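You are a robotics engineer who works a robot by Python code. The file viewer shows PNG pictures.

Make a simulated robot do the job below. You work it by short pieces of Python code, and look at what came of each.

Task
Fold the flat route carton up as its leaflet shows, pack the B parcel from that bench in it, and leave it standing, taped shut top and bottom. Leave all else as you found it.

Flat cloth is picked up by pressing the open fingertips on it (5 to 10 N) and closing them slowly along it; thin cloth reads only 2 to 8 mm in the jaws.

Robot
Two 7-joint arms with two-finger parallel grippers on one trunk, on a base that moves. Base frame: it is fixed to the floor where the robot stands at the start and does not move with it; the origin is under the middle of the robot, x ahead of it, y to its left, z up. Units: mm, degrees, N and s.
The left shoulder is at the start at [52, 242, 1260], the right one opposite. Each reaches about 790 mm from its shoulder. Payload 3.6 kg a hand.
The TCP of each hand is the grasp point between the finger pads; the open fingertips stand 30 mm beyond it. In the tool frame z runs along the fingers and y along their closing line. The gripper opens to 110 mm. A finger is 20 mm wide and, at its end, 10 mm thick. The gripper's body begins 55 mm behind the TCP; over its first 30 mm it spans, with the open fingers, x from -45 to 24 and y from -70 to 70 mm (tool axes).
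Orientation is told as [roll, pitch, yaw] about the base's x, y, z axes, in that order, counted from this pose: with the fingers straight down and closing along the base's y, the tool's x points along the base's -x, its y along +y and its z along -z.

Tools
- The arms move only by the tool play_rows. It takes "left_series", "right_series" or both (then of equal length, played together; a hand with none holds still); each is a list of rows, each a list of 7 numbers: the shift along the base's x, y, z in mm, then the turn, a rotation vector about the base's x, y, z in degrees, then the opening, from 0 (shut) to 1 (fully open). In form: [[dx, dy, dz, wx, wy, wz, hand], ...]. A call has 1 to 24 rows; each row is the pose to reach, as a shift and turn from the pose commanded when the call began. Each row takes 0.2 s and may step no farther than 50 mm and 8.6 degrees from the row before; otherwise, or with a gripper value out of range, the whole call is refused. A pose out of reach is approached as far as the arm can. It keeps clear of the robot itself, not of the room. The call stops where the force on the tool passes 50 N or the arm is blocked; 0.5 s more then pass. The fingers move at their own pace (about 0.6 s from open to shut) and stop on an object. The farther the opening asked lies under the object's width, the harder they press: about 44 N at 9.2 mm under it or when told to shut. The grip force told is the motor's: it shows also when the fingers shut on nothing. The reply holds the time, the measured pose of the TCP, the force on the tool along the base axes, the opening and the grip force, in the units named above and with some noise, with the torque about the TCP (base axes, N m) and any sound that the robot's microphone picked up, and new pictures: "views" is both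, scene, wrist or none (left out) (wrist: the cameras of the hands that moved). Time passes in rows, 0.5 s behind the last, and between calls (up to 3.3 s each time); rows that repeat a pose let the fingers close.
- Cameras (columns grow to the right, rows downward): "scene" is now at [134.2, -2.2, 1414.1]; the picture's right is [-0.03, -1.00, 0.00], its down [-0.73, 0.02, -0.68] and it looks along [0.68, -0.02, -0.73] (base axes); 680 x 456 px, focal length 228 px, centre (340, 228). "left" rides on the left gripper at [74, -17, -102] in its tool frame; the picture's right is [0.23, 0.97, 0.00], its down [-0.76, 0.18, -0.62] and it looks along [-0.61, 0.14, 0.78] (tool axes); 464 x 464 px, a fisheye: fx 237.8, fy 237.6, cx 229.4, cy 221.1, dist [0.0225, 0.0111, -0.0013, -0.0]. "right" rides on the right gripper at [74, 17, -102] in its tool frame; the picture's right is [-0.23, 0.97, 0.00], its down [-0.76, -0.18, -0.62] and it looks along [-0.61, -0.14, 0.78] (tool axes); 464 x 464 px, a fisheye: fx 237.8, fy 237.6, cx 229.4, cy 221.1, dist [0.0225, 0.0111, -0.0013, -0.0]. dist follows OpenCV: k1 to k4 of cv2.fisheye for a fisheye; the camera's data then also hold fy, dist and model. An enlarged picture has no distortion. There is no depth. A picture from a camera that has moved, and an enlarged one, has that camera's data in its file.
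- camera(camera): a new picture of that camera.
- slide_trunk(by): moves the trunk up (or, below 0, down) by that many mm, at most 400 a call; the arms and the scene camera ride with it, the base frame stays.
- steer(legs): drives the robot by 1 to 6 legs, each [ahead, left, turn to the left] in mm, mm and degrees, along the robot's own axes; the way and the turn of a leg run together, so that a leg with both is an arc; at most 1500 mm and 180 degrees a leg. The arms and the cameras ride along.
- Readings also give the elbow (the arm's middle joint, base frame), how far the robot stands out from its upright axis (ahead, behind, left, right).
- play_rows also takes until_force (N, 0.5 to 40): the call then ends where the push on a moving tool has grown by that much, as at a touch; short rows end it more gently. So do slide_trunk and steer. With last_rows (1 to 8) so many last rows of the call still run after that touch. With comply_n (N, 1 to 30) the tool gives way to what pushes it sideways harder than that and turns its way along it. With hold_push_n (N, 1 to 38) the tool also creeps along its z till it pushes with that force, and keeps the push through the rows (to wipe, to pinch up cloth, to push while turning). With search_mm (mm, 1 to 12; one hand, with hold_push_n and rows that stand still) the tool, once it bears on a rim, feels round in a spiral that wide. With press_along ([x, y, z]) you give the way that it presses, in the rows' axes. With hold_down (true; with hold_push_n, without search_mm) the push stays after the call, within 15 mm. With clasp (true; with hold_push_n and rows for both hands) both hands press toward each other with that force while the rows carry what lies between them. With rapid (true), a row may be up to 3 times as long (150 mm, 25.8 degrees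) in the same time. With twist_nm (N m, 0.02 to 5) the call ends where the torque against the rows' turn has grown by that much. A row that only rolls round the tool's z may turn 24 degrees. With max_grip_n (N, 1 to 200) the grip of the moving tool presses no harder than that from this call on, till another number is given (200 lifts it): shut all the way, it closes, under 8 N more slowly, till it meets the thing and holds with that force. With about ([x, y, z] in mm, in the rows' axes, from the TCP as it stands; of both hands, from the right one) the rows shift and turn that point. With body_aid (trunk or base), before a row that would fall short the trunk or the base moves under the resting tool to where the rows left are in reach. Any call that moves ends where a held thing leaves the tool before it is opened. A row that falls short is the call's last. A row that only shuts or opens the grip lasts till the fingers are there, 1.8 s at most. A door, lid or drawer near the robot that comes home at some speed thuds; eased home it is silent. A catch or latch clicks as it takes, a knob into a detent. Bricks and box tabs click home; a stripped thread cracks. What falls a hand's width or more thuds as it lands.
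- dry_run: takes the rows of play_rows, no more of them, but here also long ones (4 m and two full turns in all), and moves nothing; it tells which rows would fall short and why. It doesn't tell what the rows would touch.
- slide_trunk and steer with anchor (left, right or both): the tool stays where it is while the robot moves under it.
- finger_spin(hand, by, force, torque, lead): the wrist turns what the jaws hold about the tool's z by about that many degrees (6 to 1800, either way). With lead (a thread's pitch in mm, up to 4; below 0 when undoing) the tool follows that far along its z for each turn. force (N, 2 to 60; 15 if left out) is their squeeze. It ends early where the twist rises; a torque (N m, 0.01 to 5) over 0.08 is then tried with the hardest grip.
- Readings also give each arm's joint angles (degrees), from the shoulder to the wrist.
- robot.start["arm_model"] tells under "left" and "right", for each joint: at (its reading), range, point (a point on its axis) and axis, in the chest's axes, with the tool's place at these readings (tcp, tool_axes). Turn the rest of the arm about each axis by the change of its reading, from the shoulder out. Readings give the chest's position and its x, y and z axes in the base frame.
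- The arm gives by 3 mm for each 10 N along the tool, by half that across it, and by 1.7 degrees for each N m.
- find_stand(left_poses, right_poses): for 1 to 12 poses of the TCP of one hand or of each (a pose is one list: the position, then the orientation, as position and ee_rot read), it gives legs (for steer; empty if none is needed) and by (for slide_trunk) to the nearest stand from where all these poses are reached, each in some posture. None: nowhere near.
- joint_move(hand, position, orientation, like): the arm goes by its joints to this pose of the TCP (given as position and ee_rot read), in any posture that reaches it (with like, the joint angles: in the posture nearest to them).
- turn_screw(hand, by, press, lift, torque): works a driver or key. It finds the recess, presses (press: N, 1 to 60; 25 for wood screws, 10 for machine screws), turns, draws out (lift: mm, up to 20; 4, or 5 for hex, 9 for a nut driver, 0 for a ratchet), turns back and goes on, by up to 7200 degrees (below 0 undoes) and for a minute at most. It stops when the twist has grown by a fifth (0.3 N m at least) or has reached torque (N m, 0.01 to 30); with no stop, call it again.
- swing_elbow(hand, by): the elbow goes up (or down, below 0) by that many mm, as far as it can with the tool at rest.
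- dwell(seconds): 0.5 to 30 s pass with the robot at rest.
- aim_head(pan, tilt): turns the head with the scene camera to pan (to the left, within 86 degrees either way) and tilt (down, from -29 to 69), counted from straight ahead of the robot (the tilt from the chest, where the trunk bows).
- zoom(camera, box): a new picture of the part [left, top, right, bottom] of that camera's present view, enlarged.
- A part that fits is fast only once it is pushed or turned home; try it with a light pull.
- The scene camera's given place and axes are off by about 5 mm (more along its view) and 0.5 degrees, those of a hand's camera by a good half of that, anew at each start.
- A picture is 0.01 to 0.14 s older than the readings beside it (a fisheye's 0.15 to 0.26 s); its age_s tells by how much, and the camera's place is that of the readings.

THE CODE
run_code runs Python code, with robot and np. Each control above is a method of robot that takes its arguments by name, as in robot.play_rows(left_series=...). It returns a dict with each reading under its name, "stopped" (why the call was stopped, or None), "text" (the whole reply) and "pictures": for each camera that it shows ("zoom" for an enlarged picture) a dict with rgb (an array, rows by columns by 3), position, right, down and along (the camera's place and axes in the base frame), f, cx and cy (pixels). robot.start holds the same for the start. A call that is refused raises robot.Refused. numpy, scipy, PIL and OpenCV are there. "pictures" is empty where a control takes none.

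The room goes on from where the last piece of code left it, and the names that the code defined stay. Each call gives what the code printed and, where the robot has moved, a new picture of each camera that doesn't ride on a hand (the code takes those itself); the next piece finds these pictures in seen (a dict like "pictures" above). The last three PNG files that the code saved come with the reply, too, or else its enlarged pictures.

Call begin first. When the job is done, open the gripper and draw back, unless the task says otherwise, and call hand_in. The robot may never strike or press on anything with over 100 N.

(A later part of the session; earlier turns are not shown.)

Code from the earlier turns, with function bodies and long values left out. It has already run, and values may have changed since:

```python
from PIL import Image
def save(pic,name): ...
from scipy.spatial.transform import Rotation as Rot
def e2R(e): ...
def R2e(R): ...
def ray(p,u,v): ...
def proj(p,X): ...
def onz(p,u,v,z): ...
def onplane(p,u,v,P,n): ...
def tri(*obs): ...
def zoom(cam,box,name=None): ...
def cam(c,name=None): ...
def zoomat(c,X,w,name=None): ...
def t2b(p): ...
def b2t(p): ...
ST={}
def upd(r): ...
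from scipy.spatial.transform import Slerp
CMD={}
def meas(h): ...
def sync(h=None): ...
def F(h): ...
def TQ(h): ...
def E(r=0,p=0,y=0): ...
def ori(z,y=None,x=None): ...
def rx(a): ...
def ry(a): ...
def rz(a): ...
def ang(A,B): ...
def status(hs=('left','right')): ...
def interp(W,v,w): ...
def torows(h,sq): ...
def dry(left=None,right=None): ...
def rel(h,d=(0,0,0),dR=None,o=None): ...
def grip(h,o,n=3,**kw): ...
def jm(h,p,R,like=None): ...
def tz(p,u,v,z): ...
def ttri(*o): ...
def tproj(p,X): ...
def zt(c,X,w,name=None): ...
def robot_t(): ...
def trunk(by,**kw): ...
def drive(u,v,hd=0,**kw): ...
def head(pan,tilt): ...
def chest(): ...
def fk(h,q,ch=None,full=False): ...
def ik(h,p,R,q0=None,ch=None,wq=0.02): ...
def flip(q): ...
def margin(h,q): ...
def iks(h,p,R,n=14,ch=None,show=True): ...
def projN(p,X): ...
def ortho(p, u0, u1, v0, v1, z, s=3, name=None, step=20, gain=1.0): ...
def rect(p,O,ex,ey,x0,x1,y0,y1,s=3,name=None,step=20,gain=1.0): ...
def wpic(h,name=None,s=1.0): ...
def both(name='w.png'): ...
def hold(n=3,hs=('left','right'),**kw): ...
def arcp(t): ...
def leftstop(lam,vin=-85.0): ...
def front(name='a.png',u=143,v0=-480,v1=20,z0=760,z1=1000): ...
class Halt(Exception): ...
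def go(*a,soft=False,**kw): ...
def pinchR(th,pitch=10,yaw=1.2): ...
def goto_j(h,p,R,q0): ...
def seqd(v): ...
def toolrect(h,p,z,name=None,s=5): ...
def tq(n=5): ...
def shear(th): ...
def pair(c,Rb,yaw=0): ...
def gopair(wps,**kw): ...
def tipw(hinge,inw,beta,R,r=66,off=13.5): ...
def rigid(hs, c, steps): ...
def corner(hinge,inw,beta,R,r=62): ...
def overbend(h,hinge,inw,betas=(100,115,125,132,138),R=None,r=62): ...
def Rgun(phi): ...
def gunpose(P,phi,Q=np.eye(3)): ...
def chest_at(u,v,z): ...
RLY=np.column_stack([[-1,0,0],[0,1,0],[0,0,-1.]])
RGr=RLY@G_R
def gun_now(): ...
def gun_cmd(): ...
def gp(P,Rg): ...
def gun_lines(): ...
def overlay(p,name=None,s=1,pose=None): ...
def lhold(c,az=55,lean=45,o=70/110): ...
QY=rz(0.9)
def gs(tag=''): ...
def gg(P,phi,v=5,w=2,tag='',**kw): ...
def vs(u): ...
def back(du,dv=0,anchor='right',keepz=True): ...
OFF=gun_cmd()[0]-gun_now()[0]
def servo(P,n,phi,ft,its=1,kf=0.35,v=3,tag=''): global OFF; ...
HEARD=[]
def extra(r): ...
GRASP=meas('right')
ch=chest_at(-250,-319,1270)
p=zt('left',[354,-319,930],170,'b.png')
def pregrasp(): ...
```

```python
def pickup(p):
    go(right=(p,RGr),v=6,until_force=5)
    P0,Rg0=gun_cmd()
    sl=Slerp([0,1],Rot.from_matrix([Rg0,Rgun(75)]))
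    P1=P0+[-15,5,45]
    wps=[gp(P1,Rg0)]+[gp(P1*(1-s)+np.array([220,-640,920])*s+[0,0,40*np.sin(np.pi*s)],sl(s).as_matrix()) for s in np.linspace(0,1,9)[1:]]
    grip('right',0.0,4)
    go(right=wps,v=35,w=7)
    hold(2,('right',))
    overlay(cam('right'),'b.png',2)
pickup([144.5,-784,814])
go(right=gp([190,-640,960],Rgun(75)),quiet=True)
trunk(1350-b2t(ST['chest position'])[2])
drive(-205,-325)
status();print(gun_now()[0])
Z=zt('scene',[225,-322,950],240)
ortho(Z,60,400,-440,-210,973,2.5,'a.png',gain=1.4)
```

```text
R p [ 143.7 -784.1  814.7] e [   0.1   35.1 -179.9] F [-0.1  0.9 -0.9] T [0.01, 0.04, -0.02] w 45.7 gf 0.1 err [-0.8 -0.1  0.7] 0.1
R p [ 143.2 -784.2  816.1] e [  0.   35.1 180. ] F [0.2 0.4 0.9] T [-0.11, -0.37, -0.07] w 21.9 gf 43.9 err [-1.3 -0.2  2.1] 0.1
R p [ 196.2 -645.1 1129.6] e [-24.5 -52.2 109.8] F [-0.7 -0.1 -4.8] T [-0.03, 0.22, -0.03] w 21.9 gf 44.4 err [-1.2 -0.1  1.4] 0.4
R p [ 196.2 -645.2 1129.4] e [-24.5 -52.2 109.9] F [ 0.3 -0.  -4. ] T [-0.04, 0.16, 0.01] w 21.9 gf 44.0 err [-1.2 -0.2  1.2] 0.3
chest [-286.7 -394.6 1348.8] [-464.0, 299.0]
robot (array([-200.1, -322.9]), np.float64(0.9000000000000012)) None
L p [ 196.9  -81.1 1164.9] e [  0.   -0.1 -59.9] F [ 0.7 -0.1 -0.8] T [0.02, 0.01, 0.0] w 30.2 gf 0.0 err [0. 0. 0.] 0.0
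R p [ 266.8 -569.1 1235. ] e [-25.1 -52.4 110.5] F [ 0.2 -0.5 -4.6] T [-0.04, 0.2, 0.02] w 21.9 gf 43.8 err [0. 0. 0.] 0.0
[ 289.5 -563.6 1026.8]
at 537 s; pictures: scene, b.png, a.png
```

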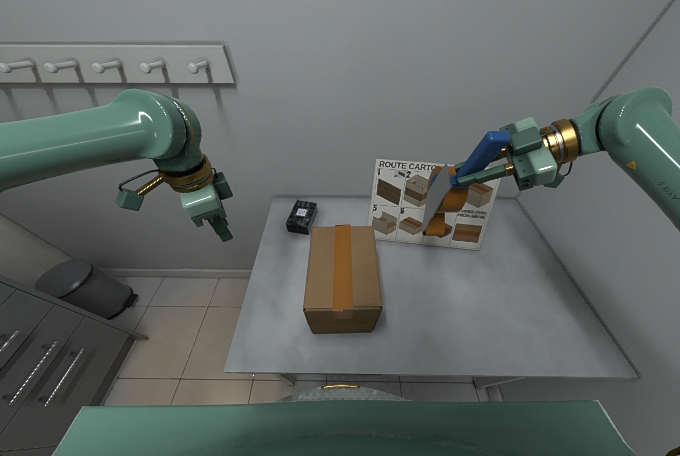

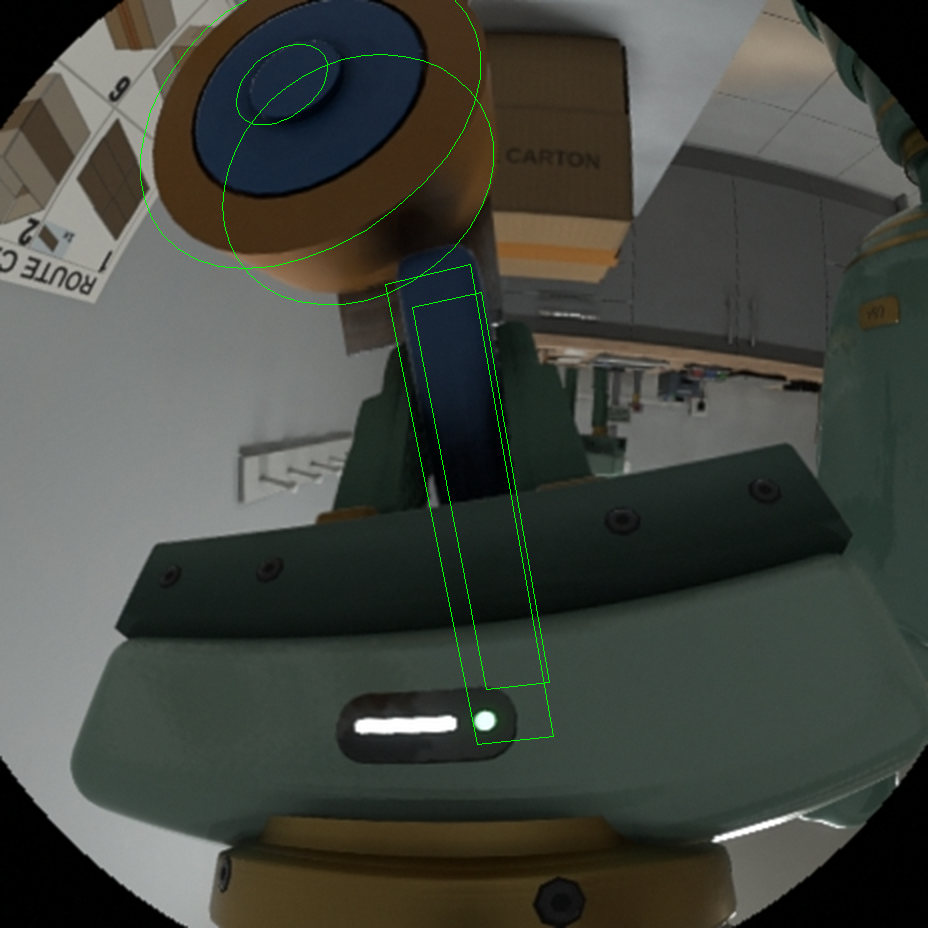

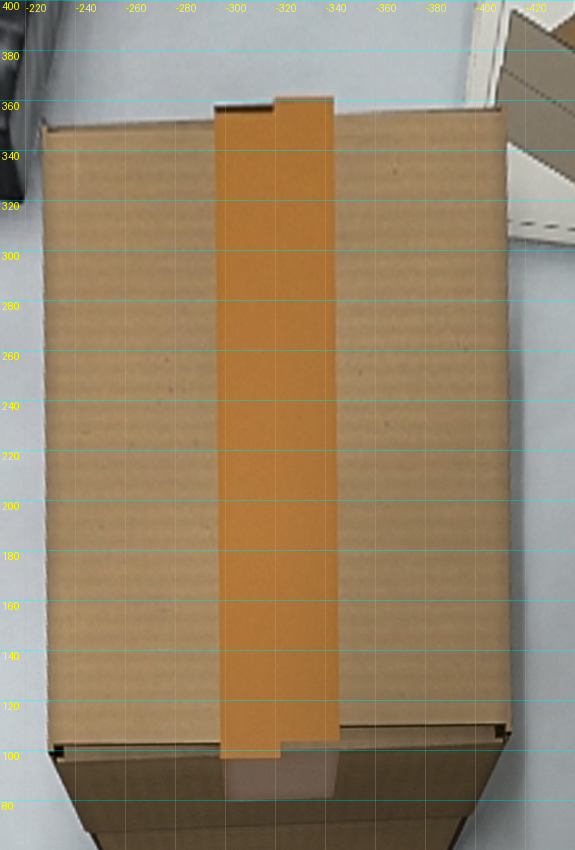

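```python
def lpress(c,ztop,o=30/110,ft=16):
    go(left=[lhold([c[0],c[1]+20,ztop+60],o=o),lhold([c[0],c[1],ztop+12],o=o)],v=25,quiet=True)
    go(left=lhold([c[0],c[1],ztop],o=o),v=3,quiet=True)
    for i in range(7):
        go(left=rel('left',[0,0,-2.0]),v=2.5,quiet=True)
        if F('left')[2]>ft: break
    status(('left',))
lpress([165,-252],973)
go(right=[gp([330,-420,1060],Rgun(82)),gp([385,-323,1030],QY@Rgun(85)),gp([382,-322.5,980],QY@Rgun(85))],v=25,quiet=True)
gg([379,-322.5,914],85,v=10)
print(ST['right_joint angles'])
for u in np.arange(370,350,-2.):
    f=gg([u,-322.5,914],85,v=3)
    if f[0]>4.8: break
Z=zt('scene',[360,-322,1000],110,'a.png')
```

```text
L p [ 155.8 -239.8 1000.9] e [  0.3 -45.6 -55.3] F [ 1.8  0.7 17.9] T [-0.24, -0.2, 0.01] w 30.2 gf 0.1 err [-1.1  0.6  5.6] 0.6
 roller [ 377.8 -321.6  915. ] cmd [ 379.  -322.5  914. ] phi 84.9 f [-0.7 -0.3  0.2] T [-0.05, 0.13, 0.0] w 21.9 | L [ 0.6  0.  17.5]
[64.5, 11.0, -47.8, 50.2, 119.5, -83.4, -49.1]
 roller [ 370.4 -324.3  915. ] cmd [ 370.  -322.5  914. ] phi 84.9 f [-0.5  0.4  0.2] T [-0.03, 0.13, 0.0] w 21.9 | L [-0.1 -0.3 16. ]
 roller [ 367.3 -322.1  915.4] cmd [ 368.  -322.5  914. ] phi 84.9 f [-0.1 -0.1  0.2] T [-0.04, 0.08, -0.02] w 21.9 | L [ 0.2  0.4 16.4]
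 roller [ 367.6 -321.   916.5] cmd [ 366.  -322.5  914. ] phi 84.5 f [0.6 0.6 0.4] T [-0.06, -0.04, 0.01] w 21.9 | L [-0.5 -0.8 16.8]
 roller [ 366.1 -322.4  915.6] cmd [ 364.  -322.5  914. ] phi 84.3 f [ 1.7 -0.2  0.6] T [-0.02, -0.39, 0.01] w 21.9 | L [-0.2  0.7 17.6]
 roller [ 366.3 -323.   917.2] cmd [ 362.  -322.5  914. ] phi 83.9 f [3.6 1.9 1.2] T [0.0, -0.61, -0.02] w 21.9 | L [-0.4  0.3 17.2]
 roller [ 367.3 -322.1  916.8] cmd [ 360.  -322.5  914. ] phi 83.5 f [3.8 0.5 0.9] T [-0.01, -0.76, 0.04] w 21.9 | L [-0.3  0.3 17.3]
 roller [ 364.5 -322.8  915.1] cmd [ 358.  -322.5  914. ] phi 83.5 f [4.7 0.1 0.3] T [-0.08, -0.78, -0.03] w 21.9 | L [-0.4 -0.2 16.6]
 roller [ 364.2 -323.2  916.7] cmd [ 356.  -322.5  914. ] phi 83.1 f [5.  0.5 0.5] T [-0.04, -1.0, -0.02] w 21.9 | L [-0.3 -0.5 17.6]
at 552 s; pictures: scene, a.png
```

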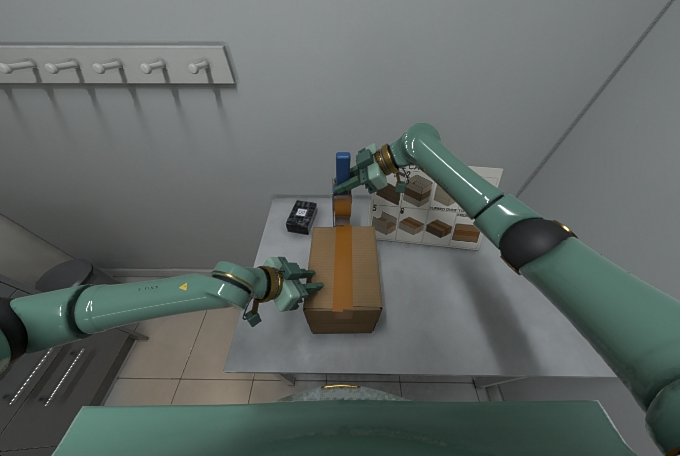

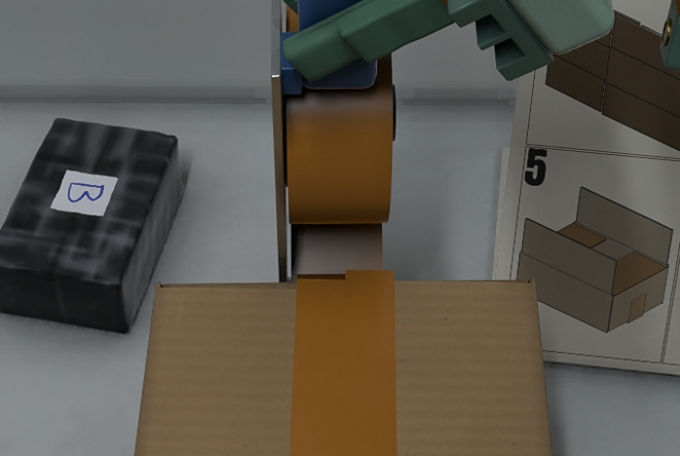

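```python
for z in [919,924,929,934,940]:
    f=gg([355.5,-324,z],85,v=2)
    if np.linalg.norm(f)>16: break
Z=zt('scene',[360,-322,1000],110,'a.png')
```

```text
roller [ 362.6 -325.   921.7] cmd [ 355.5 -324.   919. ] phi 83.3 f [ 4.2 -0.4  0.2] T [-0.07, -0.96, -0.08] w 21.9 | L [-0.  -0.8 17.7]
   >> heard: rip
 roller [ 361.7 -324.1  926. ] cmd [ 355.5 -324.   924. ] phi 83.6 f [ 3.5  0.  -0.1] T [-0.09, -0.73, -0.07] w 21.9 | L [ 0.5  0.1 17.5]
 roller [ 362.1 -324.7  929.8] cmd [ 355.5 -324.   929. ] phi 83.4 f [ 4.7 -0.2 -0.9] T [-0.14, -0.86, -0.07] w 21.9 | L [-0.  -1.1 16.4]
   >> heard: rip
 roller [ 361.  -325.5  934.4] cmd [ 355.5 -324.   934. ] phi 83.6 f [3.8 0.4 0. ] T [-0.08, -0.74, -0.06] w 21.9 | L [-0.3 -0.9 17.1]
 roller [ 362.2 -324.1  940.9] cmd [ 355.5 -324.   940. ] phi 83.5 f [4.1 0.4 0.2] T [-0.01, -0.83, -0.1] w 21.9 | L [-0.1 -0.1 16.6]
at 557 s; pictures: scene, a.png
```

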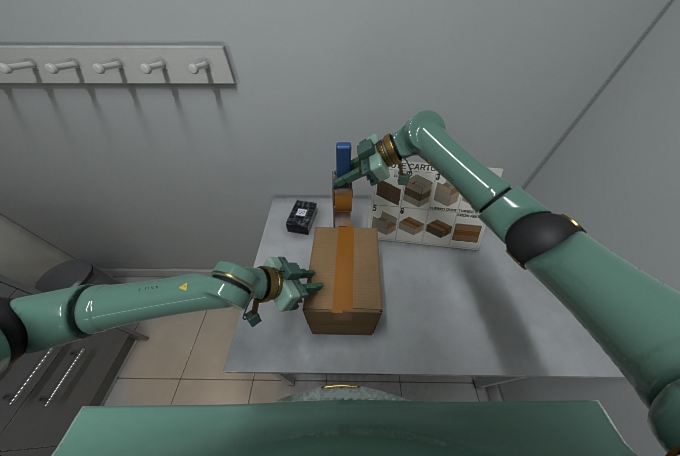

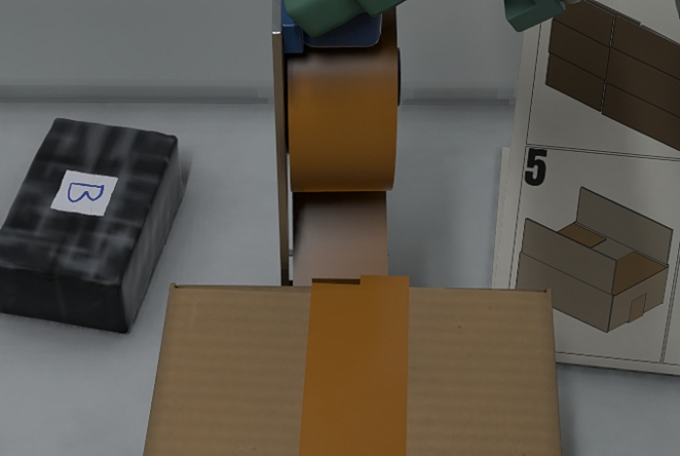

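```python
gg([361,-325,940],85,v=2)
go(left=rel('left',[0,0,20]),v=4,quiet=True)
go(left=[lhold([155,-290,1005]),lhold([152,-323,985])],v=20,quiet=True)
go(left=lhold([152,-323,972]),v=3,quiet=True)
for i in range(7):
    go(left=rel('left',[0,0,-2.0]),v=2.5,quiet=True)
    if F('left')[2]>19: break
gs()
Z=zt('scene',[235,-322,960],220)
ortho(Z,60,400,-440,-210,973,2.5,'a.png',gain=1.4)
```

```text
roller [ 361.9 -326.3  941.9] cmd [ 361. -325.  940.] phi 84.6 f [ 2.1 -0.6 -0.3] T [-0.01, -0.22, -0.06] w 21.9 | L [ 1.  -0.2 16.6]
 roller [ 359.9 -325.8  941.4] cmd [ 361. -325.  940.] phi 84.9 f [ 0.9 -0.2  0.5] T [-0.02, -0.04, -0.01] w 21.9 | L [ 0.7 -0.1 21.7]
at 564 s; pictures: scene, a.png
```

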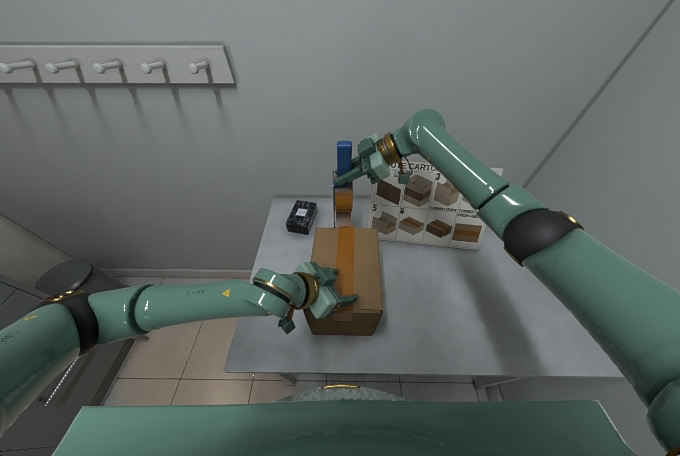

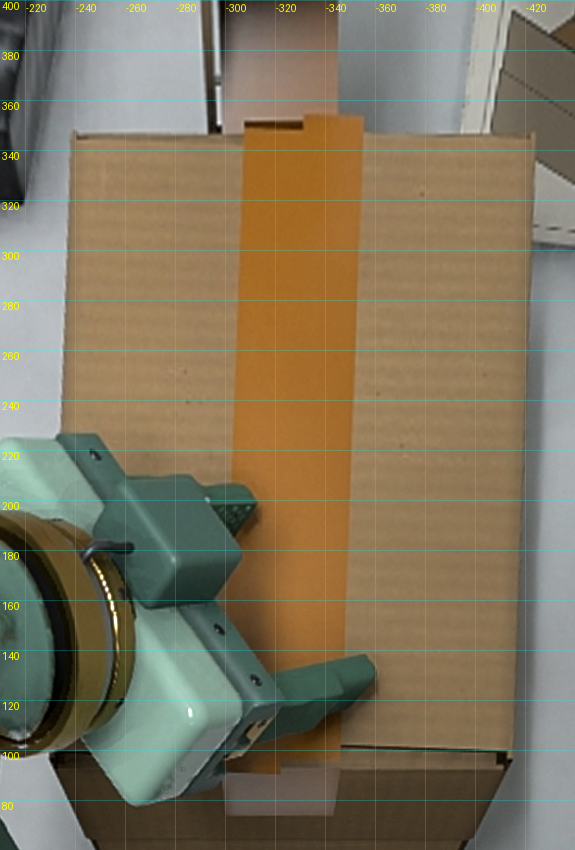

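```python
QY=rz(-1.2)
def vs(u): return -334.5+(350-u)*0.0375
gg([362,-331,940],85,v=3);gg([362,-334.5,940],85,v=3)
for u in np.arange(359,346,-2.):
    f=gg([u,-334.5,940],85,v=3)
    if f[0]>4.5: break
uw=u
for z in [947,954,961,968,974]: gg([uw,-334.5,z],85,v=3)
ue=gun_now()[0][0]-12;print('edge',ue)
for du,z in [(-1,978),(-3,981),(-6,982.5),(-11,982.5),(-18,982.5)]:
    f=gg([uw+du,-334.5,z],85,v=2)
zc=982.0
QY=rz(-2.1)
for u in [320,305,290,275,260,245,234]:
    f=gg([u,vs(u),zc],85,v=4)
    zc+=np.clip((f[2]-10)*0.12,-1,1)
    if np.linalg.norm(f)>22: break
Z=zt('scene',[290,-322,1000],140,'a.png')
```

```text
roller [ 359.3 -332.5  940.5] cmd [ 362. -331.  940.] phi 85.0 f [-0.6 -0.2  1.2] T [-0.03, 0.06, 0.02] w 21.9 | L [ 0.6 -0.1 21.3]
 roller [ 359.6 -336.   943.4] cmd [ 362.  -334.5  940. ] phi 85.1 f [-0.4  0.2  0.7] T [0.01, 0.09, 0.02] w 21.9 | L [-0.4 -0.6 21.2]
 roller [ 360.6 -335.2  941.3] cmd [ 359.  -334.5  940. ] phi 84.6 f [ 1.8 -0.2  0.5] T [0.01, -0.17, 0.01] w 21.9 | L [-0.1  0.8 20.6]
 roller [ 361.3 -335.6  940.9] cmd [ 357.  -334.5  940. ] phi 84.2 f [3.1 0.3 0.7] T [-0.05, -0.42, 0.02] w 21.9 | L [-1.2 -0.  20.3]
 roller [ 359.7 -335.7  942.5] cmd [ 355.  -334.5  940. ] phi 83.7 f [ 5.  -0.1  0.7] T [-0.05, -0.7, 0.02] w 21.9 | L [-0.1 -0.5 21.3]
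 roller [ 359.7 -335.6  947. ] cmd [ 355.  -334.5  947. ] phi 83.5 f [4.1 0.2 0.1] T [-0.01, -0.79, 0.05] w 21.9 | L [-0.7  0.3 22.1]
   >> heard: rip
 roller [ 359.7 -334.9  957.3] cmd [ 355.  -334.5  954. ] phi 83.6 f [ 3.6 -0.1  0.2] T [-0.09, -0.76, 0.01] w 21.9 | L [-0.  -1.  21.5]
 roller [ 359.6 -336.   963. ] cmd [ 355.  -334.5  961. ] phi 83.7 f [ 4.2  0.3 -0.9] T [-0.07, -0.66, 0.01] w 21.9 | L [-0.3  0.2 21.9]
 roller [ 359.5 -336.   969.1] cmd [ 355.  -334.5  968. ] phi 83.4 f [ 4.2 -0.3 -0.3] T [-0.06, -0.74, 0.04] w 21.9 | L [-0.2  0.  21.8]
 roller [ 356.4 -337.   976.6] cmd [ 355.  -334.5  974. ] phi 84.0 f [3.2 0.6 1.8] T [-0.06, -0.46, 0.02] w 21.9 | L [ 1.  -0.8 20.9]
edge 344.4355367516384
 roller [ 354.3 -335.5  978.9] cmd [ 354.  -334.5  978. ] phi 84.6 f [1.5 0.1 0.7] T [0.01, -0.26, -0.03] w 21.9 | L [ 0.4 -0.2 21.5]
 roller [ 351.6 -334.9  982.6] cmd [ 352.  -334.5  981. ] phi 84.7 f [0.8 0.9 0.8] T [0.03, -0.13, 0.0] w 21.9 | L [ 0.5  0.4 21.3]
 roller [ 348.  -335.9  984.7] cmd [ 349.  -334.5  982.5] phi 85.0 f [0.1 0.4 2.3] T [0.0, 0.0, 0.01] w 21.9 | L [-0.1  0.3 21. ]
   >> heard: rip
 roller [ 342.5 -336.6  985.7] cmd [ 344.  -334.5  982.5] phi 85.0 f [0.3 0.2 4.2] T [-0.02, 0.05, -0.03] w 21.9 | L [ 0.3 -0.6 21.2]
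 roller [ 335.5 -334.6  985.9] cmd [ 337.  -334.5  982.5] phi 85.0 f [ 0.9 -0.   6.4] T [0.02, 0.05, -0.04] w 21.9 | L [ 0.4 -0.7 20.2]
   >> heard: rip
 roller [ 317.7 -334.2  986.7] cmd [ 320.  -333.4  982. ] phi 84.9 f [0.2 0.7 7.6] T [0.0, 0.03, -0.01] w 21.9 | L [ 0.1 -0.  20.6]
   >> heard: rip
 roller [ 303.7 -333.3  986.3] cmd [ 305.  -332.8  981.7] phi 84.8 f [1.4 0.2 9. ] T [0.08, -0.0, -0.04] w 21.9 | L [ 0.1 -0.9 20.3]
 roller [ 289.3 -331.8  985.6] cmd [ 290.  -332.2  981.6] phi 84.8 f [ 1.5 -0.5 11.9] T [0.02, -0.01, -0.04] w 21.9 | L [-0.  -0.2 20.3]
   >> heard: rip
 roller [ 272.1 -331.3  985.7] cmd [ 275.  -331.7  981.8] phi 84.8 f [1.1 0.1 8.9] T [0.05, 0.01, 0.01] w 21.9 | L [ 0.   0.9 20.3]
   >> heard: rip
 roller [ 259.6 -332.6  984.9] cmd [ 260.  -331.1  981.7] phi 84.8 f [ 1.6 -0.1 10.3] T [0.03, -0.03, 0.01] w 21.9 | L [ 0.6  0.  19.5]
   >> heard: rip
 roller [ 243.3 -331.8  985.8] cmd [ 245.  -330.6  981.7] phi 84.8 f [ 0.6 -0.8 10.4] T [0.01, -0.0, -0.04] w 21.9 | L [-0.1  0.4 19.8]
 roller [ 233.3 -331.3  986.5] cmd [ 234.  -330.1  981.8] phi 84.9 f [ 1.4 -0.1  7.6] T [-0.02, 0.02, 0.0] w 21.9 | L [-0.9 -0.4 20.3]
at 585 s; pictures: scene, a.png
```

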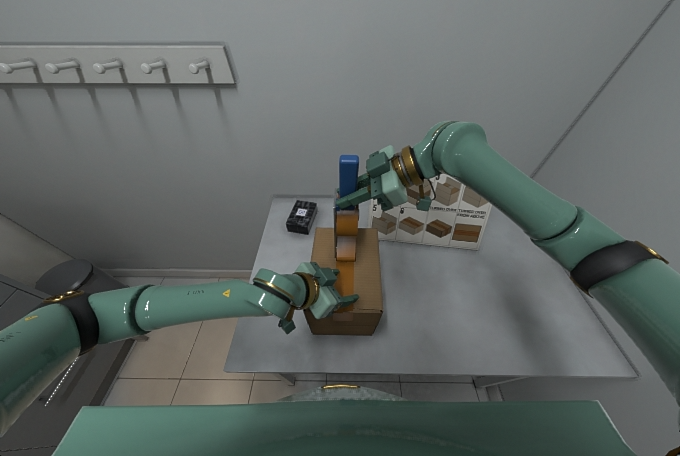

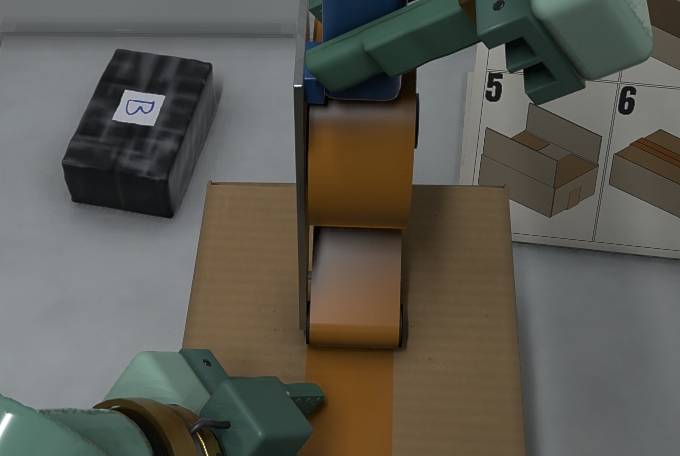

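```python
def midway(ztop,zc,uc,vl):
    go(left=rel('left',[0,0,14]),v=4,quiet=True)
    go(left=[rel('left',[0,25,35]),lhold([240,-150,ztop+87],o=30/110)],v=25,quiet=True)
    back(-88,12)
    zc=gun_cmd()[0][2]
    for ph in [80,74,68,62]:
        f=gg([uc,vs(uc),zc],ph,v=8,w=2)
        zc+=np.clip((f[2]-8)*0.25,-2,2)
    back(-120,8)
    lpress([160,vl],ztop,ft=18)
    sync('right');zc=gun_cmd()[0][2]
    for i in range(8):
        f=gg([uc,vs(uc),zc],62,v=2)
        if f[2]>8.5: break
        zc-=1.5
    return zc
zc=midway(973,zc,232,-256)
for u in [218,203,188,173,158,143,128,113]:
    f=gg([u,vs(u),zc],62,v=4)
    zc+=np.clip((f[2]-10)*0.2,-1.5,1.5)
    if np.linalg.norm(f)>22: break
Z=zt('scene',[130,-322,1000],170,'a.png')
ortho(Z,60,260,-440,-210,973,3,'c.png',gain=1.4)
```

```text
None (array([-292.3, -308.6]), np.float64(0.8000000000000016))
after drive roller [ 230.9 -330.2  986.6] cmd [ 230.9 -330.2  986.6] phi 85.5 f [-1.  -0.2  8.3] T [-0.01, 0.29, 0.01] w 21.9 | L [ 0.3 -0.3  0.2]
[63.3, 25.7, -50.6, 81.8, 118.4, -79.3, -26.8]
 roller [ 233.  -329.3  986.6] cmd [ 232.  -330.1  986.6] phi 80.2 f [-0.6 -0.1  0.2] T [-0.02, 0.15, 0.0] w 21.9 | L [-0.3  0.2 -0.7]
 roller [ 231.3 -328.9  986.6] cmd [ 232.  -330.1  984.6] phi 74.2 f [-0.5 -1.2  5.1] T [-0.04, 0.16, 0.0] w 21.9 | L [-0.1  1.1  0.5]
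 roller [ 233.2 -330.5  986. ] cmd [ 232.  -330.1  983.9] phi 67.5 f [-0.3 -0.4  6.6] T [-0.02, -0.18, -0.01] w 21.9 | L [-0.4 -0.7 -0.4]
 roller [ 234.1 -329.7  985.8] cmd [ 232.  -330.1  983.5] phi 61.2 f [-0.2 -0.3  7.1] T [0.14, -0.3, 0.0] w 21.9 | L [-0.2 -0.7  0.6]
None (array([-415.3, -303.2]), np.float64(0.5000000000000009))
after drive roller [ 231.5 -332.   985.3] cmd [ 231.5 -332.   985.3] phi 61.6 f [-0.9 -0.1  7.7] T [0.12, -0.18, 0.01] w 21.9 | L [0.8 0.5 0.1]
[58.1, 25.0, -47.2, 83.6, 101.8, -66.0, -47.9]
L p [ 153.3 -245.8 1001.9] e [  0.1 -46.  -55.3] F [-0.1  0.9 18.9] T [-0.2, -0.21, 0.06] w 30.4 gf 0.0 err [ 1.4 -1.4 10.6] 1.0
 roller [ 234.1 -332.   986.7] cmd [ 232.  -330.1  987.1] phi 61.7 f [-0.1  0.3 -0.5] T [-0.02, 0.22, 0.04] w 21.9 | L [ 0.2 -0.7 19.8]
 roller [ 233.9 -331.2  987.4] cmd [ 232.  -330.1  985.6] phi 61.6 f [-0.7  0.1  1.2] T [-0.01, 0.18, 0.0] w 21.9 | L [ 0.7  0.3 18.6]
 roller [ 236.  -331.3  985.4] cmd [ 232.  -330.1  984.1] phi 61.3 f [-0.4 -0.1  5. ] T [0.05, 0.02, 0.0] w 21.9 | L [-0.5  0.8 18. ]
 roller [ 236.6 -331.3  987.1] cmd [ 232.  -330.1  982.6] phi 60.9 f [-0.7  0.2  8.8] T [0.0, -0.15, -0.01] w 21.9 | L [ 0.9 -0.9 17.4]
 roller [ 227.1 -333.2  987.2] cmd [ 218.  -329.6  982.6] phi 60.4 f [ 0.6 -0.2  7.7] T [-0.03, -0.45, -0.02] w 21.9 | L [-0.   0.4 18.2]
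   >> heard: rip
 roller [ 211.4 -330.7  985.7] cmd [ 203.  -329.   982.2] phi 59.7 f [ 1.  -0.3  9.3] T [-0.15, -0.68, -0.06] w 21.9 | L [ 0.3 -0.  18.5]
   >> heard: rip
 roller [ 195.2 -329.1  985.2] cmd [ 188.  -328.4  982. ] phi 60.4 f [0.9 0.2 7.6] T [0.02, -0.46, 0.03] w 21.9 | L [ 0.6  0.  18.5]
   >> heard: rip
 roller [ 180.2 -329.7  984.6] cmd [ 173.  -327.9  981.5] phi 60.1 f [ 1.4 -0.1  9.4] T [-0.03, -0.59, -0.03] w 21.9 | L [-0.1 -1.3 18.5]
 roller [ 165.3 -329.2  985.6] cmd [ 158.  -327.3  981.4] phi 60.1 f [0.7 0.  8.2] T [-0.0, -0.62, 0.0] w 21.9 | L [ 0.7  0.  17. ]
   >> heard: rip
 roller [ 149.6 -328.4  985.7] cmd [ 143.  -326.7  981.1] phi 60.4 f [-0.4 -0.8  6.7] T [-0.02, -0.43, 0.0] w 21.9 | L [ 0.3 -0.5 19. ]
   >> heard: rip
 roller [ 137.3 -328.5  986.1] cmd [ 128.  -326.2  980.4] phi 59.9 f [1.5 0.3 8.8] T [-0.02, -0.61, 0.0] w 21.9 | L [-0.1  0.2 17.8]
 roller [ 122.4 -326.7  984.8] cmd [ 113.  -325.6  980.2] phi 59.8 f [ 1.2 -0.3 11.1] T [-0.01, -0.72, -0.03] w 21.9 | L [ 0.4 -0.6 17.6]
at 616 s; pictures: scene, a.png, c.png
```

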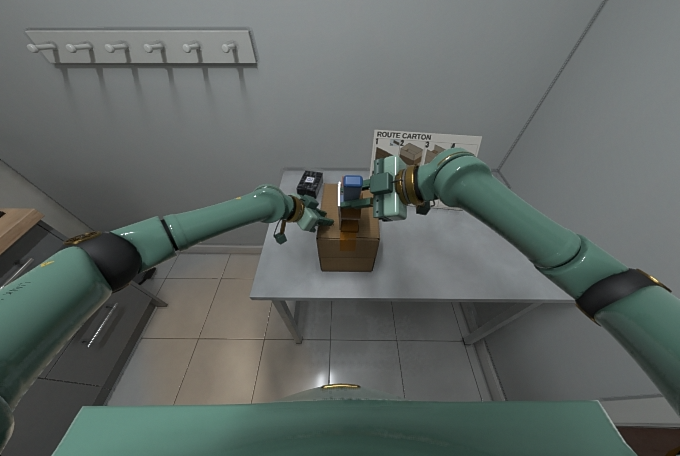

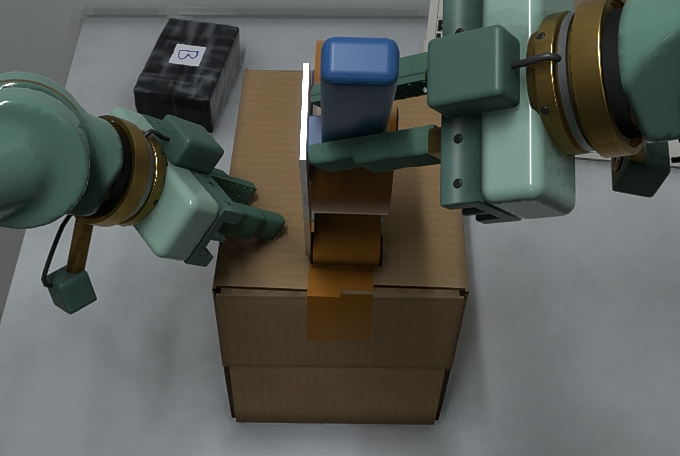

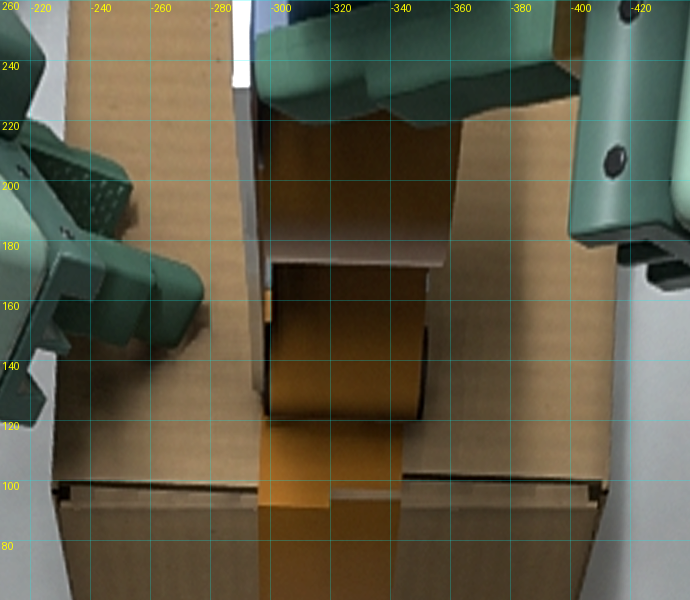

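```python
def finish(uw,ztop,vv,depth=58,ph0=58):
    global OFF
    # uw: outer face of near wall
    OFF=gun_cmd()[0]-gun_now()[0]
    uc=uw+3;zk=ztop-3
    servo([uc+10,vv,ztop+12],[0,0,1],ph0,8)
    servo([uc+2,vv,ztop+12],[0,0,1],55,7)
    for psi,ph in [(20,52),(40,48),(60,43),(75,39),(90,36)]:
        s=np.radians(psi);servo([uc-15*np.sin(s),vv,zk+15*np.cos(s)],[-np.sin(s),0,np.cos(s)],ph,6,tag=psi)
    for z in np.linspace(zk-7,ztop-depth,7): servo([uw-12,vv,z],[-1,0,0],35,5.2,kf=0.5)
def cut(uw,z,vv):
    for ph in [40,45,49,52,55]:
        n0=len(HEARD)
        servo([uw-12,vv,z],[-1,0,0],ph,5.2,kf=0.5)
        if any('snap' in h for h in HEARD[n0:]): break
    else: raise Halt('no snap')
    P,_=gun_cmd();gg(P+[-14,0,-3],ph,v=5);gg(P+[-35,0,-3],ph,v=8)
QY=rz(-0.8)
finish(93.5,973,-323.5)
cut(93.5,914,-323.5)
p=zt('left',[80,-322,935],150);Image.fromarray(p['rgb'][::-1,::-1]).resize((700,700),Image.LANCZOS).save('c.png')
```

```text
>> heard: rip
 roller [ 104.9 -324.2  985.3] cmd [  97.1 -322.4  980.4] phi 55.7 f [ 1.4 -0.5  9.1] T [-0.08, -0.72, -0.05] w 21.9 | L [-0.6 -0.3 18.7]
 roller [  96.3 -323.   986.2] cmd [  90.1 -321.9  980.8] phi 53.1 f [-1.7 -1.2  9.5] T [-0.01, -0.63, -0.06] w 21.9 | L [-0.1 -0.3 18.2]
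20 roller [  83.7 -323.8  979. ] cmd [  84.2 -322.2  980.8] phi 52.4 f [-2.6 -0.2  1.1] T [-0.02, 0.55, -0.01] w 21.9 | L [-0.3 -1.5 18.2]
40 roller [  82.7 -322.9  978.2] cmd [  85.3 -322.1  978.7] phi 48.3 f [-4.  -0.1  4.8] T [-0.09, 0.51, -0.03] w 21.9 | L [ 1.7 -0.1 17. ]
   >> heard: rip
60 roller [  79.8 -323.6  973.1] cmd [  84.3 -322.4  976.8] phi 44.0 f [-4.1 -0.5  2.1] T [-0.01, 0.86, 0.01] w 21.9 | L [-0.4 -0.1 17.4]
75 roller [  79.  -323.   969.7] cmd [  84.9 -322.3  975.9] phi 40.4 f [-4.5  0.4  1.2] T [0.06, 0.97, 0.09] w 21.9 | L [ 0.4  0.7 17.5]
90 roller [  80.6 -322.7  966.5] cmd [  85.6 -322.7  974.7] phi 37.8 f [-6.2 -0.6  1.4] T [-0.01, 1.1, 0.04] w 21.9 | L [ 0.3  0.4 17.5]
 roller [  80.1 -323.3  962. ] cmd [  85.6 -323.2  969.8] phi 36.9 f [-7.2  0.3  0.3] T [-0.03, 1.2, 0.02] w 21.9 | L [-0.2  0.4 17.4]
 roller [  80.9 -324.1  956.4] cmd [  84.6 -323.3  962.4] phi 36.4 f [-4.3 -0.1  0.6] T [0.01, 0.97, 0.04] w 21.9 | L [-1.  -0.4 17.2]
   >> heard: rip
 roller [  80.  -323.3  949.2] cmd [  85.  -323.   953.6] phi 36.4 f [-5.4 -0.2 -0.1] T [0.01, 0.97, 0.02] w 21.9 | L [ 0.6 -0.4 17.6]
 roller [  81.1 -324.9  939.2] cmd [  84.9 -323.1  944.2] phi 36.1 f [-3.8  0.2  0.7] T [-0.02, 0.86, 0.05] w 21.9 | L [-0.2 -0.6 17.5]
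   >> heard: rip
 roller [  79.6 -323.1  929.2] cmd [  85.6 -322.3  936.1] phi 36.7 f [-5.  -0.6  0.8] T [-0.02, 1.09, 0.01] w 21.9 | L [-0.1 -0.7 17.3]
 roller [  79.7 -324.   924.7] cmd [  85.7 -322.5  929.2] phi 36.4 f [-4.5  0.1  0.9] T [0.01, 1.0, 0.05] w 21.9 | L [-0.1  0.  17.8]
 roller [  79.9 -323.   913.7] cmd [  86.1 -322.2  920.2] phi 36.7 f [-5.6 -0.2  1. ] T [-0.0, 1.12, 0.0] w 21.9 | L [-0.2 -0.6 17.2]
 roller [  80.8 -325.2  914.2] cmd [  85.9 -322.5  919.9] phi 41.6 f [-4.8  0.6 -0.7] T [0.0, 1.15, 0.12] w 21.9 | L [ 0.9 -0.8 17.2]
 roller [  79.4 -324.3  914.4] cmd [  86.1 -321.5  919.8] phi 46.5 f [-4.3  0.3  0.2] T [-0.03, 1.02, 0.04] w 21.9 | L [-0.1  0.4 17.9]
   >> heard: snap
 roller [  78.8 -324.2  914.3] cmd [  86.5 -321.   919.6] phi 50.8 f [-7.1 -0.7  0.4] T [-0.1, 1.2, -0.03] w 21.9 | L [-0.5 -0.1 17.4]
 roller [  74.8 -322.8  916.4] cmd [  72.5 -321.   916.6] phi 49.0 f [-0.5  0.4  0.7] T [-0.01, 0.27, -0.01] w 21.9 | L [-0.4  0.6 19.1]
 roller [  54.  -322.   915.4] cmd [  51.5 -321.   916.6] phi 49.0 f [-0.  -0.3  0. ] T [-0.07, 0.32, -0.02] w 21.9 | L [ 0.2 -0.  18.3]
at 641 s; pictures: scene, c.png
```

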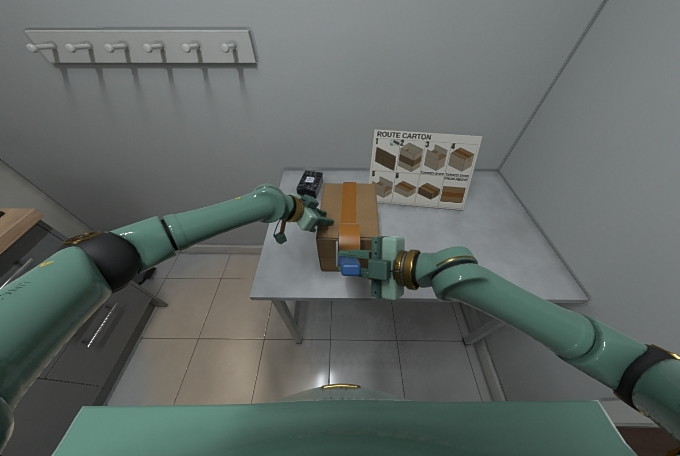

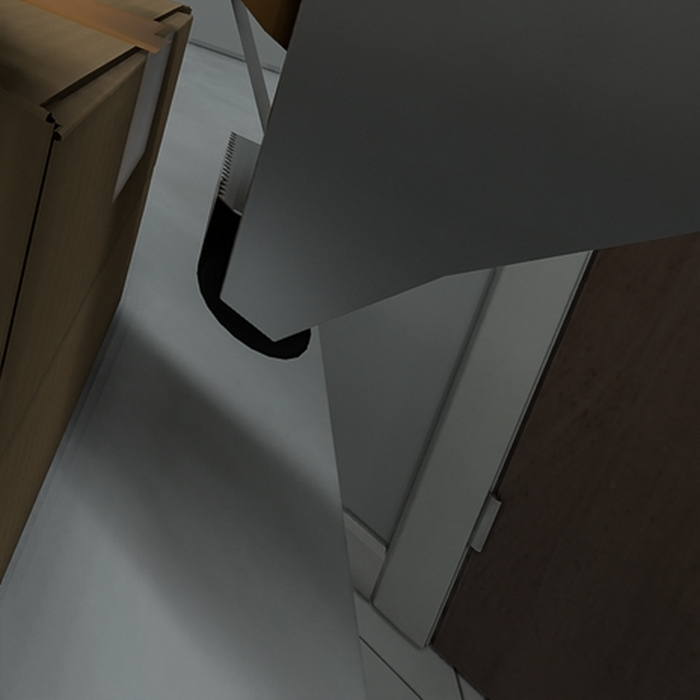

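```python
def putdown():
    global GRASP
    drive(-300,-400)
    go(right=gp([250,-660,905],Rgun(75)),v=25,quiet=True)
    sl=Slerp([0,1],Rot.from_matrix([RLY,Rgun(75)]))
    wps=[gp(np.array([350,-815,845])*(1-s)+np.array([250,-660,905])*s+[0,0,40*np.sin(np.pi*s)],sl(s).as_matrix()) for s in np.linspace(1,0,9)[1:]]
    wps.append(gp([350,-815,828],RLY))
    go(right=wps,v=35,quiet=True)
    r=go(right=rel('right',[0,0,-28]),v=4,until_force=4)
    assert r['stopped'] and meas('right')[0][2]<822
    GRASP=meas('right')
    grip('right',0.45,4)
    go(right=[rel('right',-50*CMD['right'][1][:,2]),([130,-700,1020],ry(-10)@E(0,0,150))],v=20,quiet=True)
go(right=[gp([50,-420,930],Rgun(55)),gp([120,-600,940],Rgun(70))],v=25,quiet=True)
go(left=rel('left',[0,0,16]),v=4,quiet=True)
go(left=[rel('left',[-20,60,60]),([100,-60,1100],E(0,0,-60),0.3)],v=25,quiet=True)
putdown()
drive(-245,-322)
trunk(1283-b2t(ST['chest position'])[2])
go(left=[([250,-160,1080],E(0,0,-120),0.9),([330,-240,1060],ry(-10)@E(0,0,-180),1.0),([380,-290,1035],ry(-10)@E(0,0,-180),1.0)],v=30)
hold(2,('left',))
p=zt('left',[348,-328,930],170,'b.png')
rect(p,[348,0,0],[0,1,0],[0,0,1],-440,-220,800,1000,3,'c.png',step=10,gain=1.8)
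```

```text
robot (array([-299.5, -401.8]), np.float64(0.40000000000000124)) None
STOP stopped in row 7 (right hand): the force on the tool changed by as much as was asked; the commanded pose now l
R p [ 141.7 -780.7  816.2] e [   0.2   34.9 -179.6] F [-0.5 -0.1 -5.1] T [-0.09, 0.4, -0.01] w 21.9 gf 43.9 err [0. 0. 0.] 0.0
R p [ 141.2 -782.1  814.5] e [   0.2   34.9 -179.6] F [ 0.1 -0.  -0.5] T [-0.02, 0.01, 0.02] w 49.9 gf 0.1 err [-0.5 -1.4 -1.7] 0.0
robot (array([-243.1, -322.7]), np.float64(0.40000000000000124)) None
chest [-215.7 -324.2 1283.7] [-396.0, 368.0]
L p [ 381.1 -289.6 1033.4] e [ -0.2  10.  180. ] F [ 1.2 -0.5  0.6] T [0.03, 0.01, 0.01] w 109.8 gf 0.0 err [ 1.1  0.4 -1.6] 0.2
L p [ 381.2 -289.1 1033.3] e [  -0.1   10.1 -179.9] F [-0.1  0.6 -0.2] T [0.0, 0.01, 0.01] w 109.8 gf 0.0 err [ 1.2  0.9 -1.7] 0.2
at 671 s; pictures: scene, b.png, c.png
```

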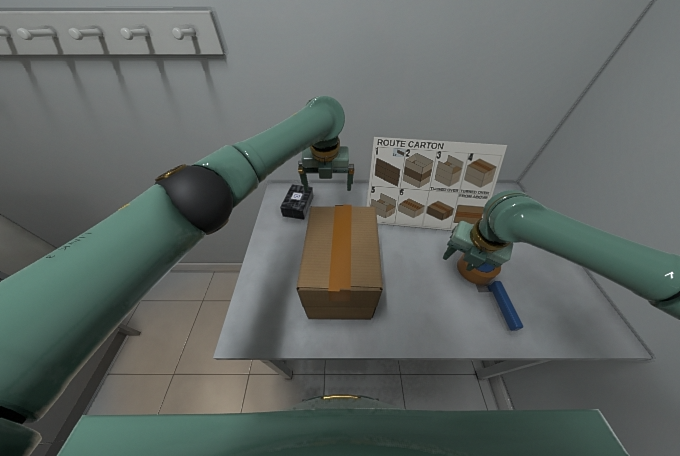

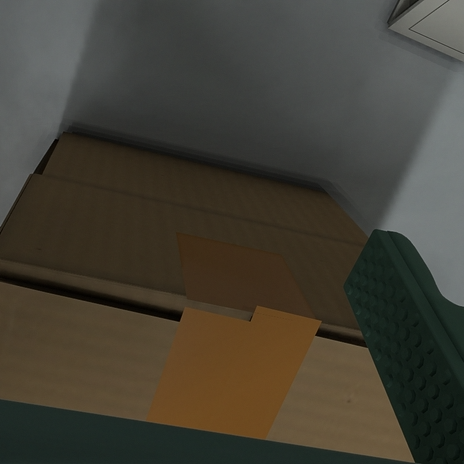

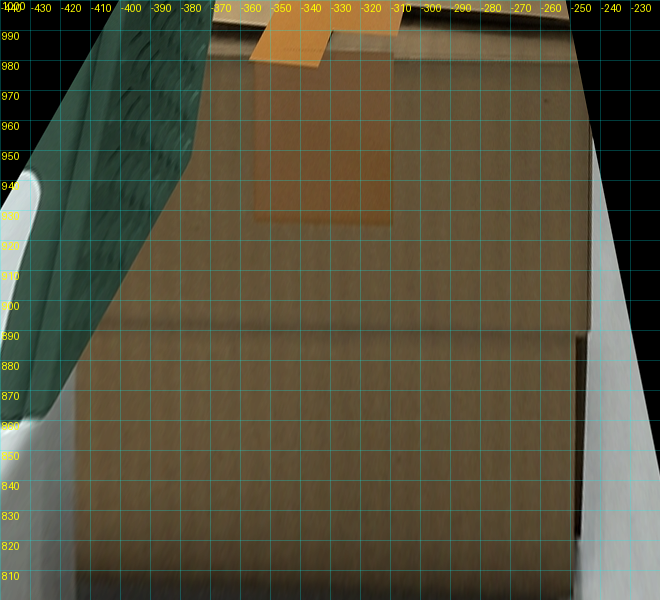

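```python
go(left=[([300,-200,1080],E(0,0,-150),1.0),([215,-110,1020],rx(-40)@E(0,0,-90),1.0)],right=[([170,-640,1030],E(0,0,110),1.0),([215,-540,1020],rx(40)@E(0,0,90),1.0)],v=30)
trunk(-30)
Z=zt('scene',[225,-322,950],240)
ortho(Z,60,400,-450,-200,973,2.5,'a.png',gain=1.4)
CL=ori([0,-1,0],x=[0,0,-1]);CR=ori([0,1,0],x=[0,0,-1])
print(ST['left_joint angles'],ST['right_joint angles'])
def flipseq(R,v): return [([220,v,893],R),([220,v,975],R)]+[([220,v,975],ry(a)@R) for a in (45,90,135,180)]+[([220,v+30,860],ry(180)@R)]
dry(left=[([220,-180,893],CL)]+flipseq(CL,-203),right=[([220,-470,893],CR)]+flipseq(CR,-449))
```

```text
L p [ 215.8 -109.3 1018.6] e [  0.3 -39.9 -90. ] F [0.3 0.8 0. ] T [0.02, 0.02, 0.04] w 109.8 gf 0.1 err [ 0.8  0.7 -1.4] 0.3
R p [ 216.2 -542.3 1020.5] e [ -0.  -40.2  90. ] F [ 0.8 -0.1 -0.2] T [0.0, 0.01, -0.01] w 109.6 gf 0.2 err [ 1.2 -2.3  0.5] 0.2
chest [-210.  -325.1 1253.2] [-366.0, 398.0]
[50.8, 53.9, -50.7, 99.5, 124.0, -85.3, -33.8] [49.5, 55.0, -49.0, 99.6, 124.7, -85.7, -34.5]
left hand would fall short: row 7, 8 (row 7: the arm would meet the robot's body; short by 0.0 mm and 47.0 degrees; another posture of the arm reaches the last pose; with body_aid the robot looks for a place from which the rows are in reach)
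right hand would fall short: row 7, 8 (row 7: the arm would meet the robot's body; short by 0.0 mm and 46.0 degrees; another posture of the arm reaches the last pose; with body_aid the robot looks for a place from which the rows are in reach)
at 676 s; pictures: scene, a.png
```

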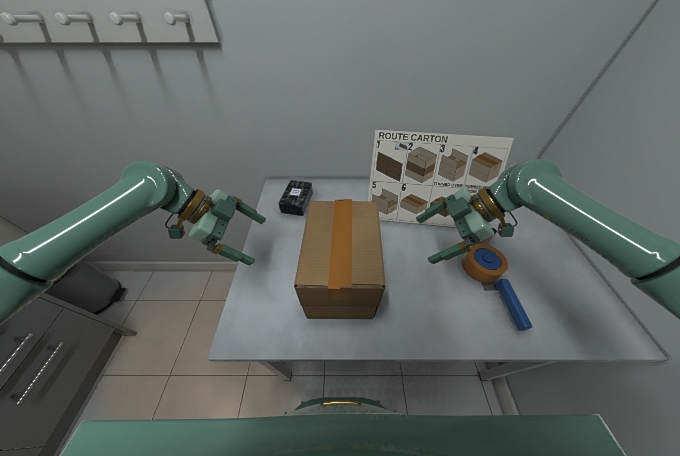

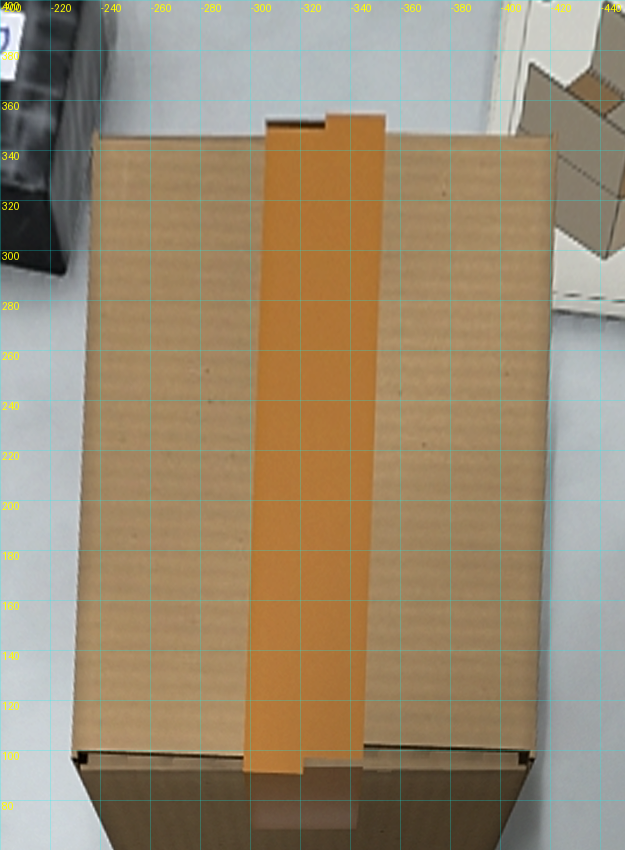

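```python
def bend(h,q):
    P,R,pts=fk(h,q,None,True);f=pts[5]-pts[4];f/=np.linalg.norm(f);return np.degrees(np.arccos(f@R[:,2])),pts[3]
for a in (0,90,180,270):
    R=ry(a)@ori([0,-1,0],x=[0,0,1])
    for z in (860,975):
        q,e=ik('left',np.array([220,-203,z]),R,[60,45,-80,75,-70,70,0],None,wq=0.03);print(a,z,q,round(e,1),*bend('left',q))
```

```text
0 860 [  38.4   25.9  -53.8   47.7  -60.3   90.7 -146.9] 0.1 76.07842087899826 [ -19.    32.6 1017.2]
0 975 [  35.6   37.4  -45.    78.8  -60.    76.1 -120.8] 0.1 64.53174189245651 [ -43.3   90.3 1037. ]
90 860 [ 40.9  27.3 -61.   47.7 -52.9  89.  -58.8] 0.1 74.71396817414406 [ -12.9   37.8 1024.6]
90 975 [ 41.4  41.  -56.2  78.8 -48.8  71.9 -35.1] 0.0 61.09009745656618 [ -31.5  103.9 1058. ]
180 860 [ 44.8  28.7 -71.8  47.6 -42.2  87.1  28. ] 0.0 73.2475797270789 [  -3.    43.3 1035.9]
180 975 [ 51.9  44.6 -74.3  78.7 -31.9  67.9  46.3] 0.0 57.81834398625975 [ -11.5  116.5 1090.9]
270 860 [ 50.8  29.7 -87.4  47.6 -27.5  85.9 112.5] 0.0 72.3108983398868 [  12.    46.9 1052.3]
270 975 [ 67.   45.2 -98.9  78.7 -11.1  67.2 122.9] 0.1 57.223325625461854 [  16.6  118.7 1133.4]
at 676 s; pictures: none, as the robot has not moved
```

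```python
go(left=([190,-90,1130],rx(-50)@E(0,0,-90)),right=([190,-560,1130],rx(50)@E(0,0,90)),v=30,quiet=True)
goto_j('left',[190,-110,1130],CL,[55,50,-70,95,-30,70,60])
goto_j('right',[190,-540,1130],CR,[55,50,-70,95,-30,70,60])
def flipseq(R,v): return [([220,v,893],R),([220,v,975],R)]+[([220,v,975],ry(-a)@R) for a in (45,90,135,180)]+[([220,v+30,860],ry(180)@R)]
dry(left=[([220,-180,893],CL)]+flipseq(CL,-203),right=[([220,-470,893],CR)]+flipseq(CR,-449))
```

```text
code35:3: UserWarning: Gimbal lock detected. Setting third angle to zero since it is not possible to uniquely determine all angles.
  q,e=ik(h,np.array(p,float),R,q0);assert e<2,(q,e);return jm(h,p,R,like=q)
L p [ 189.7 -110.3 1129.9] e [  87.   -89.8 -177.3] F [ 0.  -0.4 -0.7] T [-0.02, -0.01, -0.01] w 109.8 gf 0.0 err [0. 0. 0.] 0.0
[59.1, 68.0, -65.7, 100.3, -30.0, 70.9, 61.8]
R p [ 188.8 -539.9 1130.4] e [108.1 -89.8 -18.5] F [-0.8  0.3  0.5] T [0.01, -0.01, 0.0] w 109.6 gf 0.1 err [0. 0. 0.] 0.0
[58.0, 69.3, -65.1, 100.8, -29.2, 70.7, 61.4]
right hand would fall short: row 7, 8 (row 7: joint 3, 7 at its end (1 is at the shoulder); short by 1.0 mm and 9.0 degrees; another posture of the arm reaches the last pose; with body_aid the robot looks for a place from which the rows are in reach)
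at 685 s; pictures: scene
```

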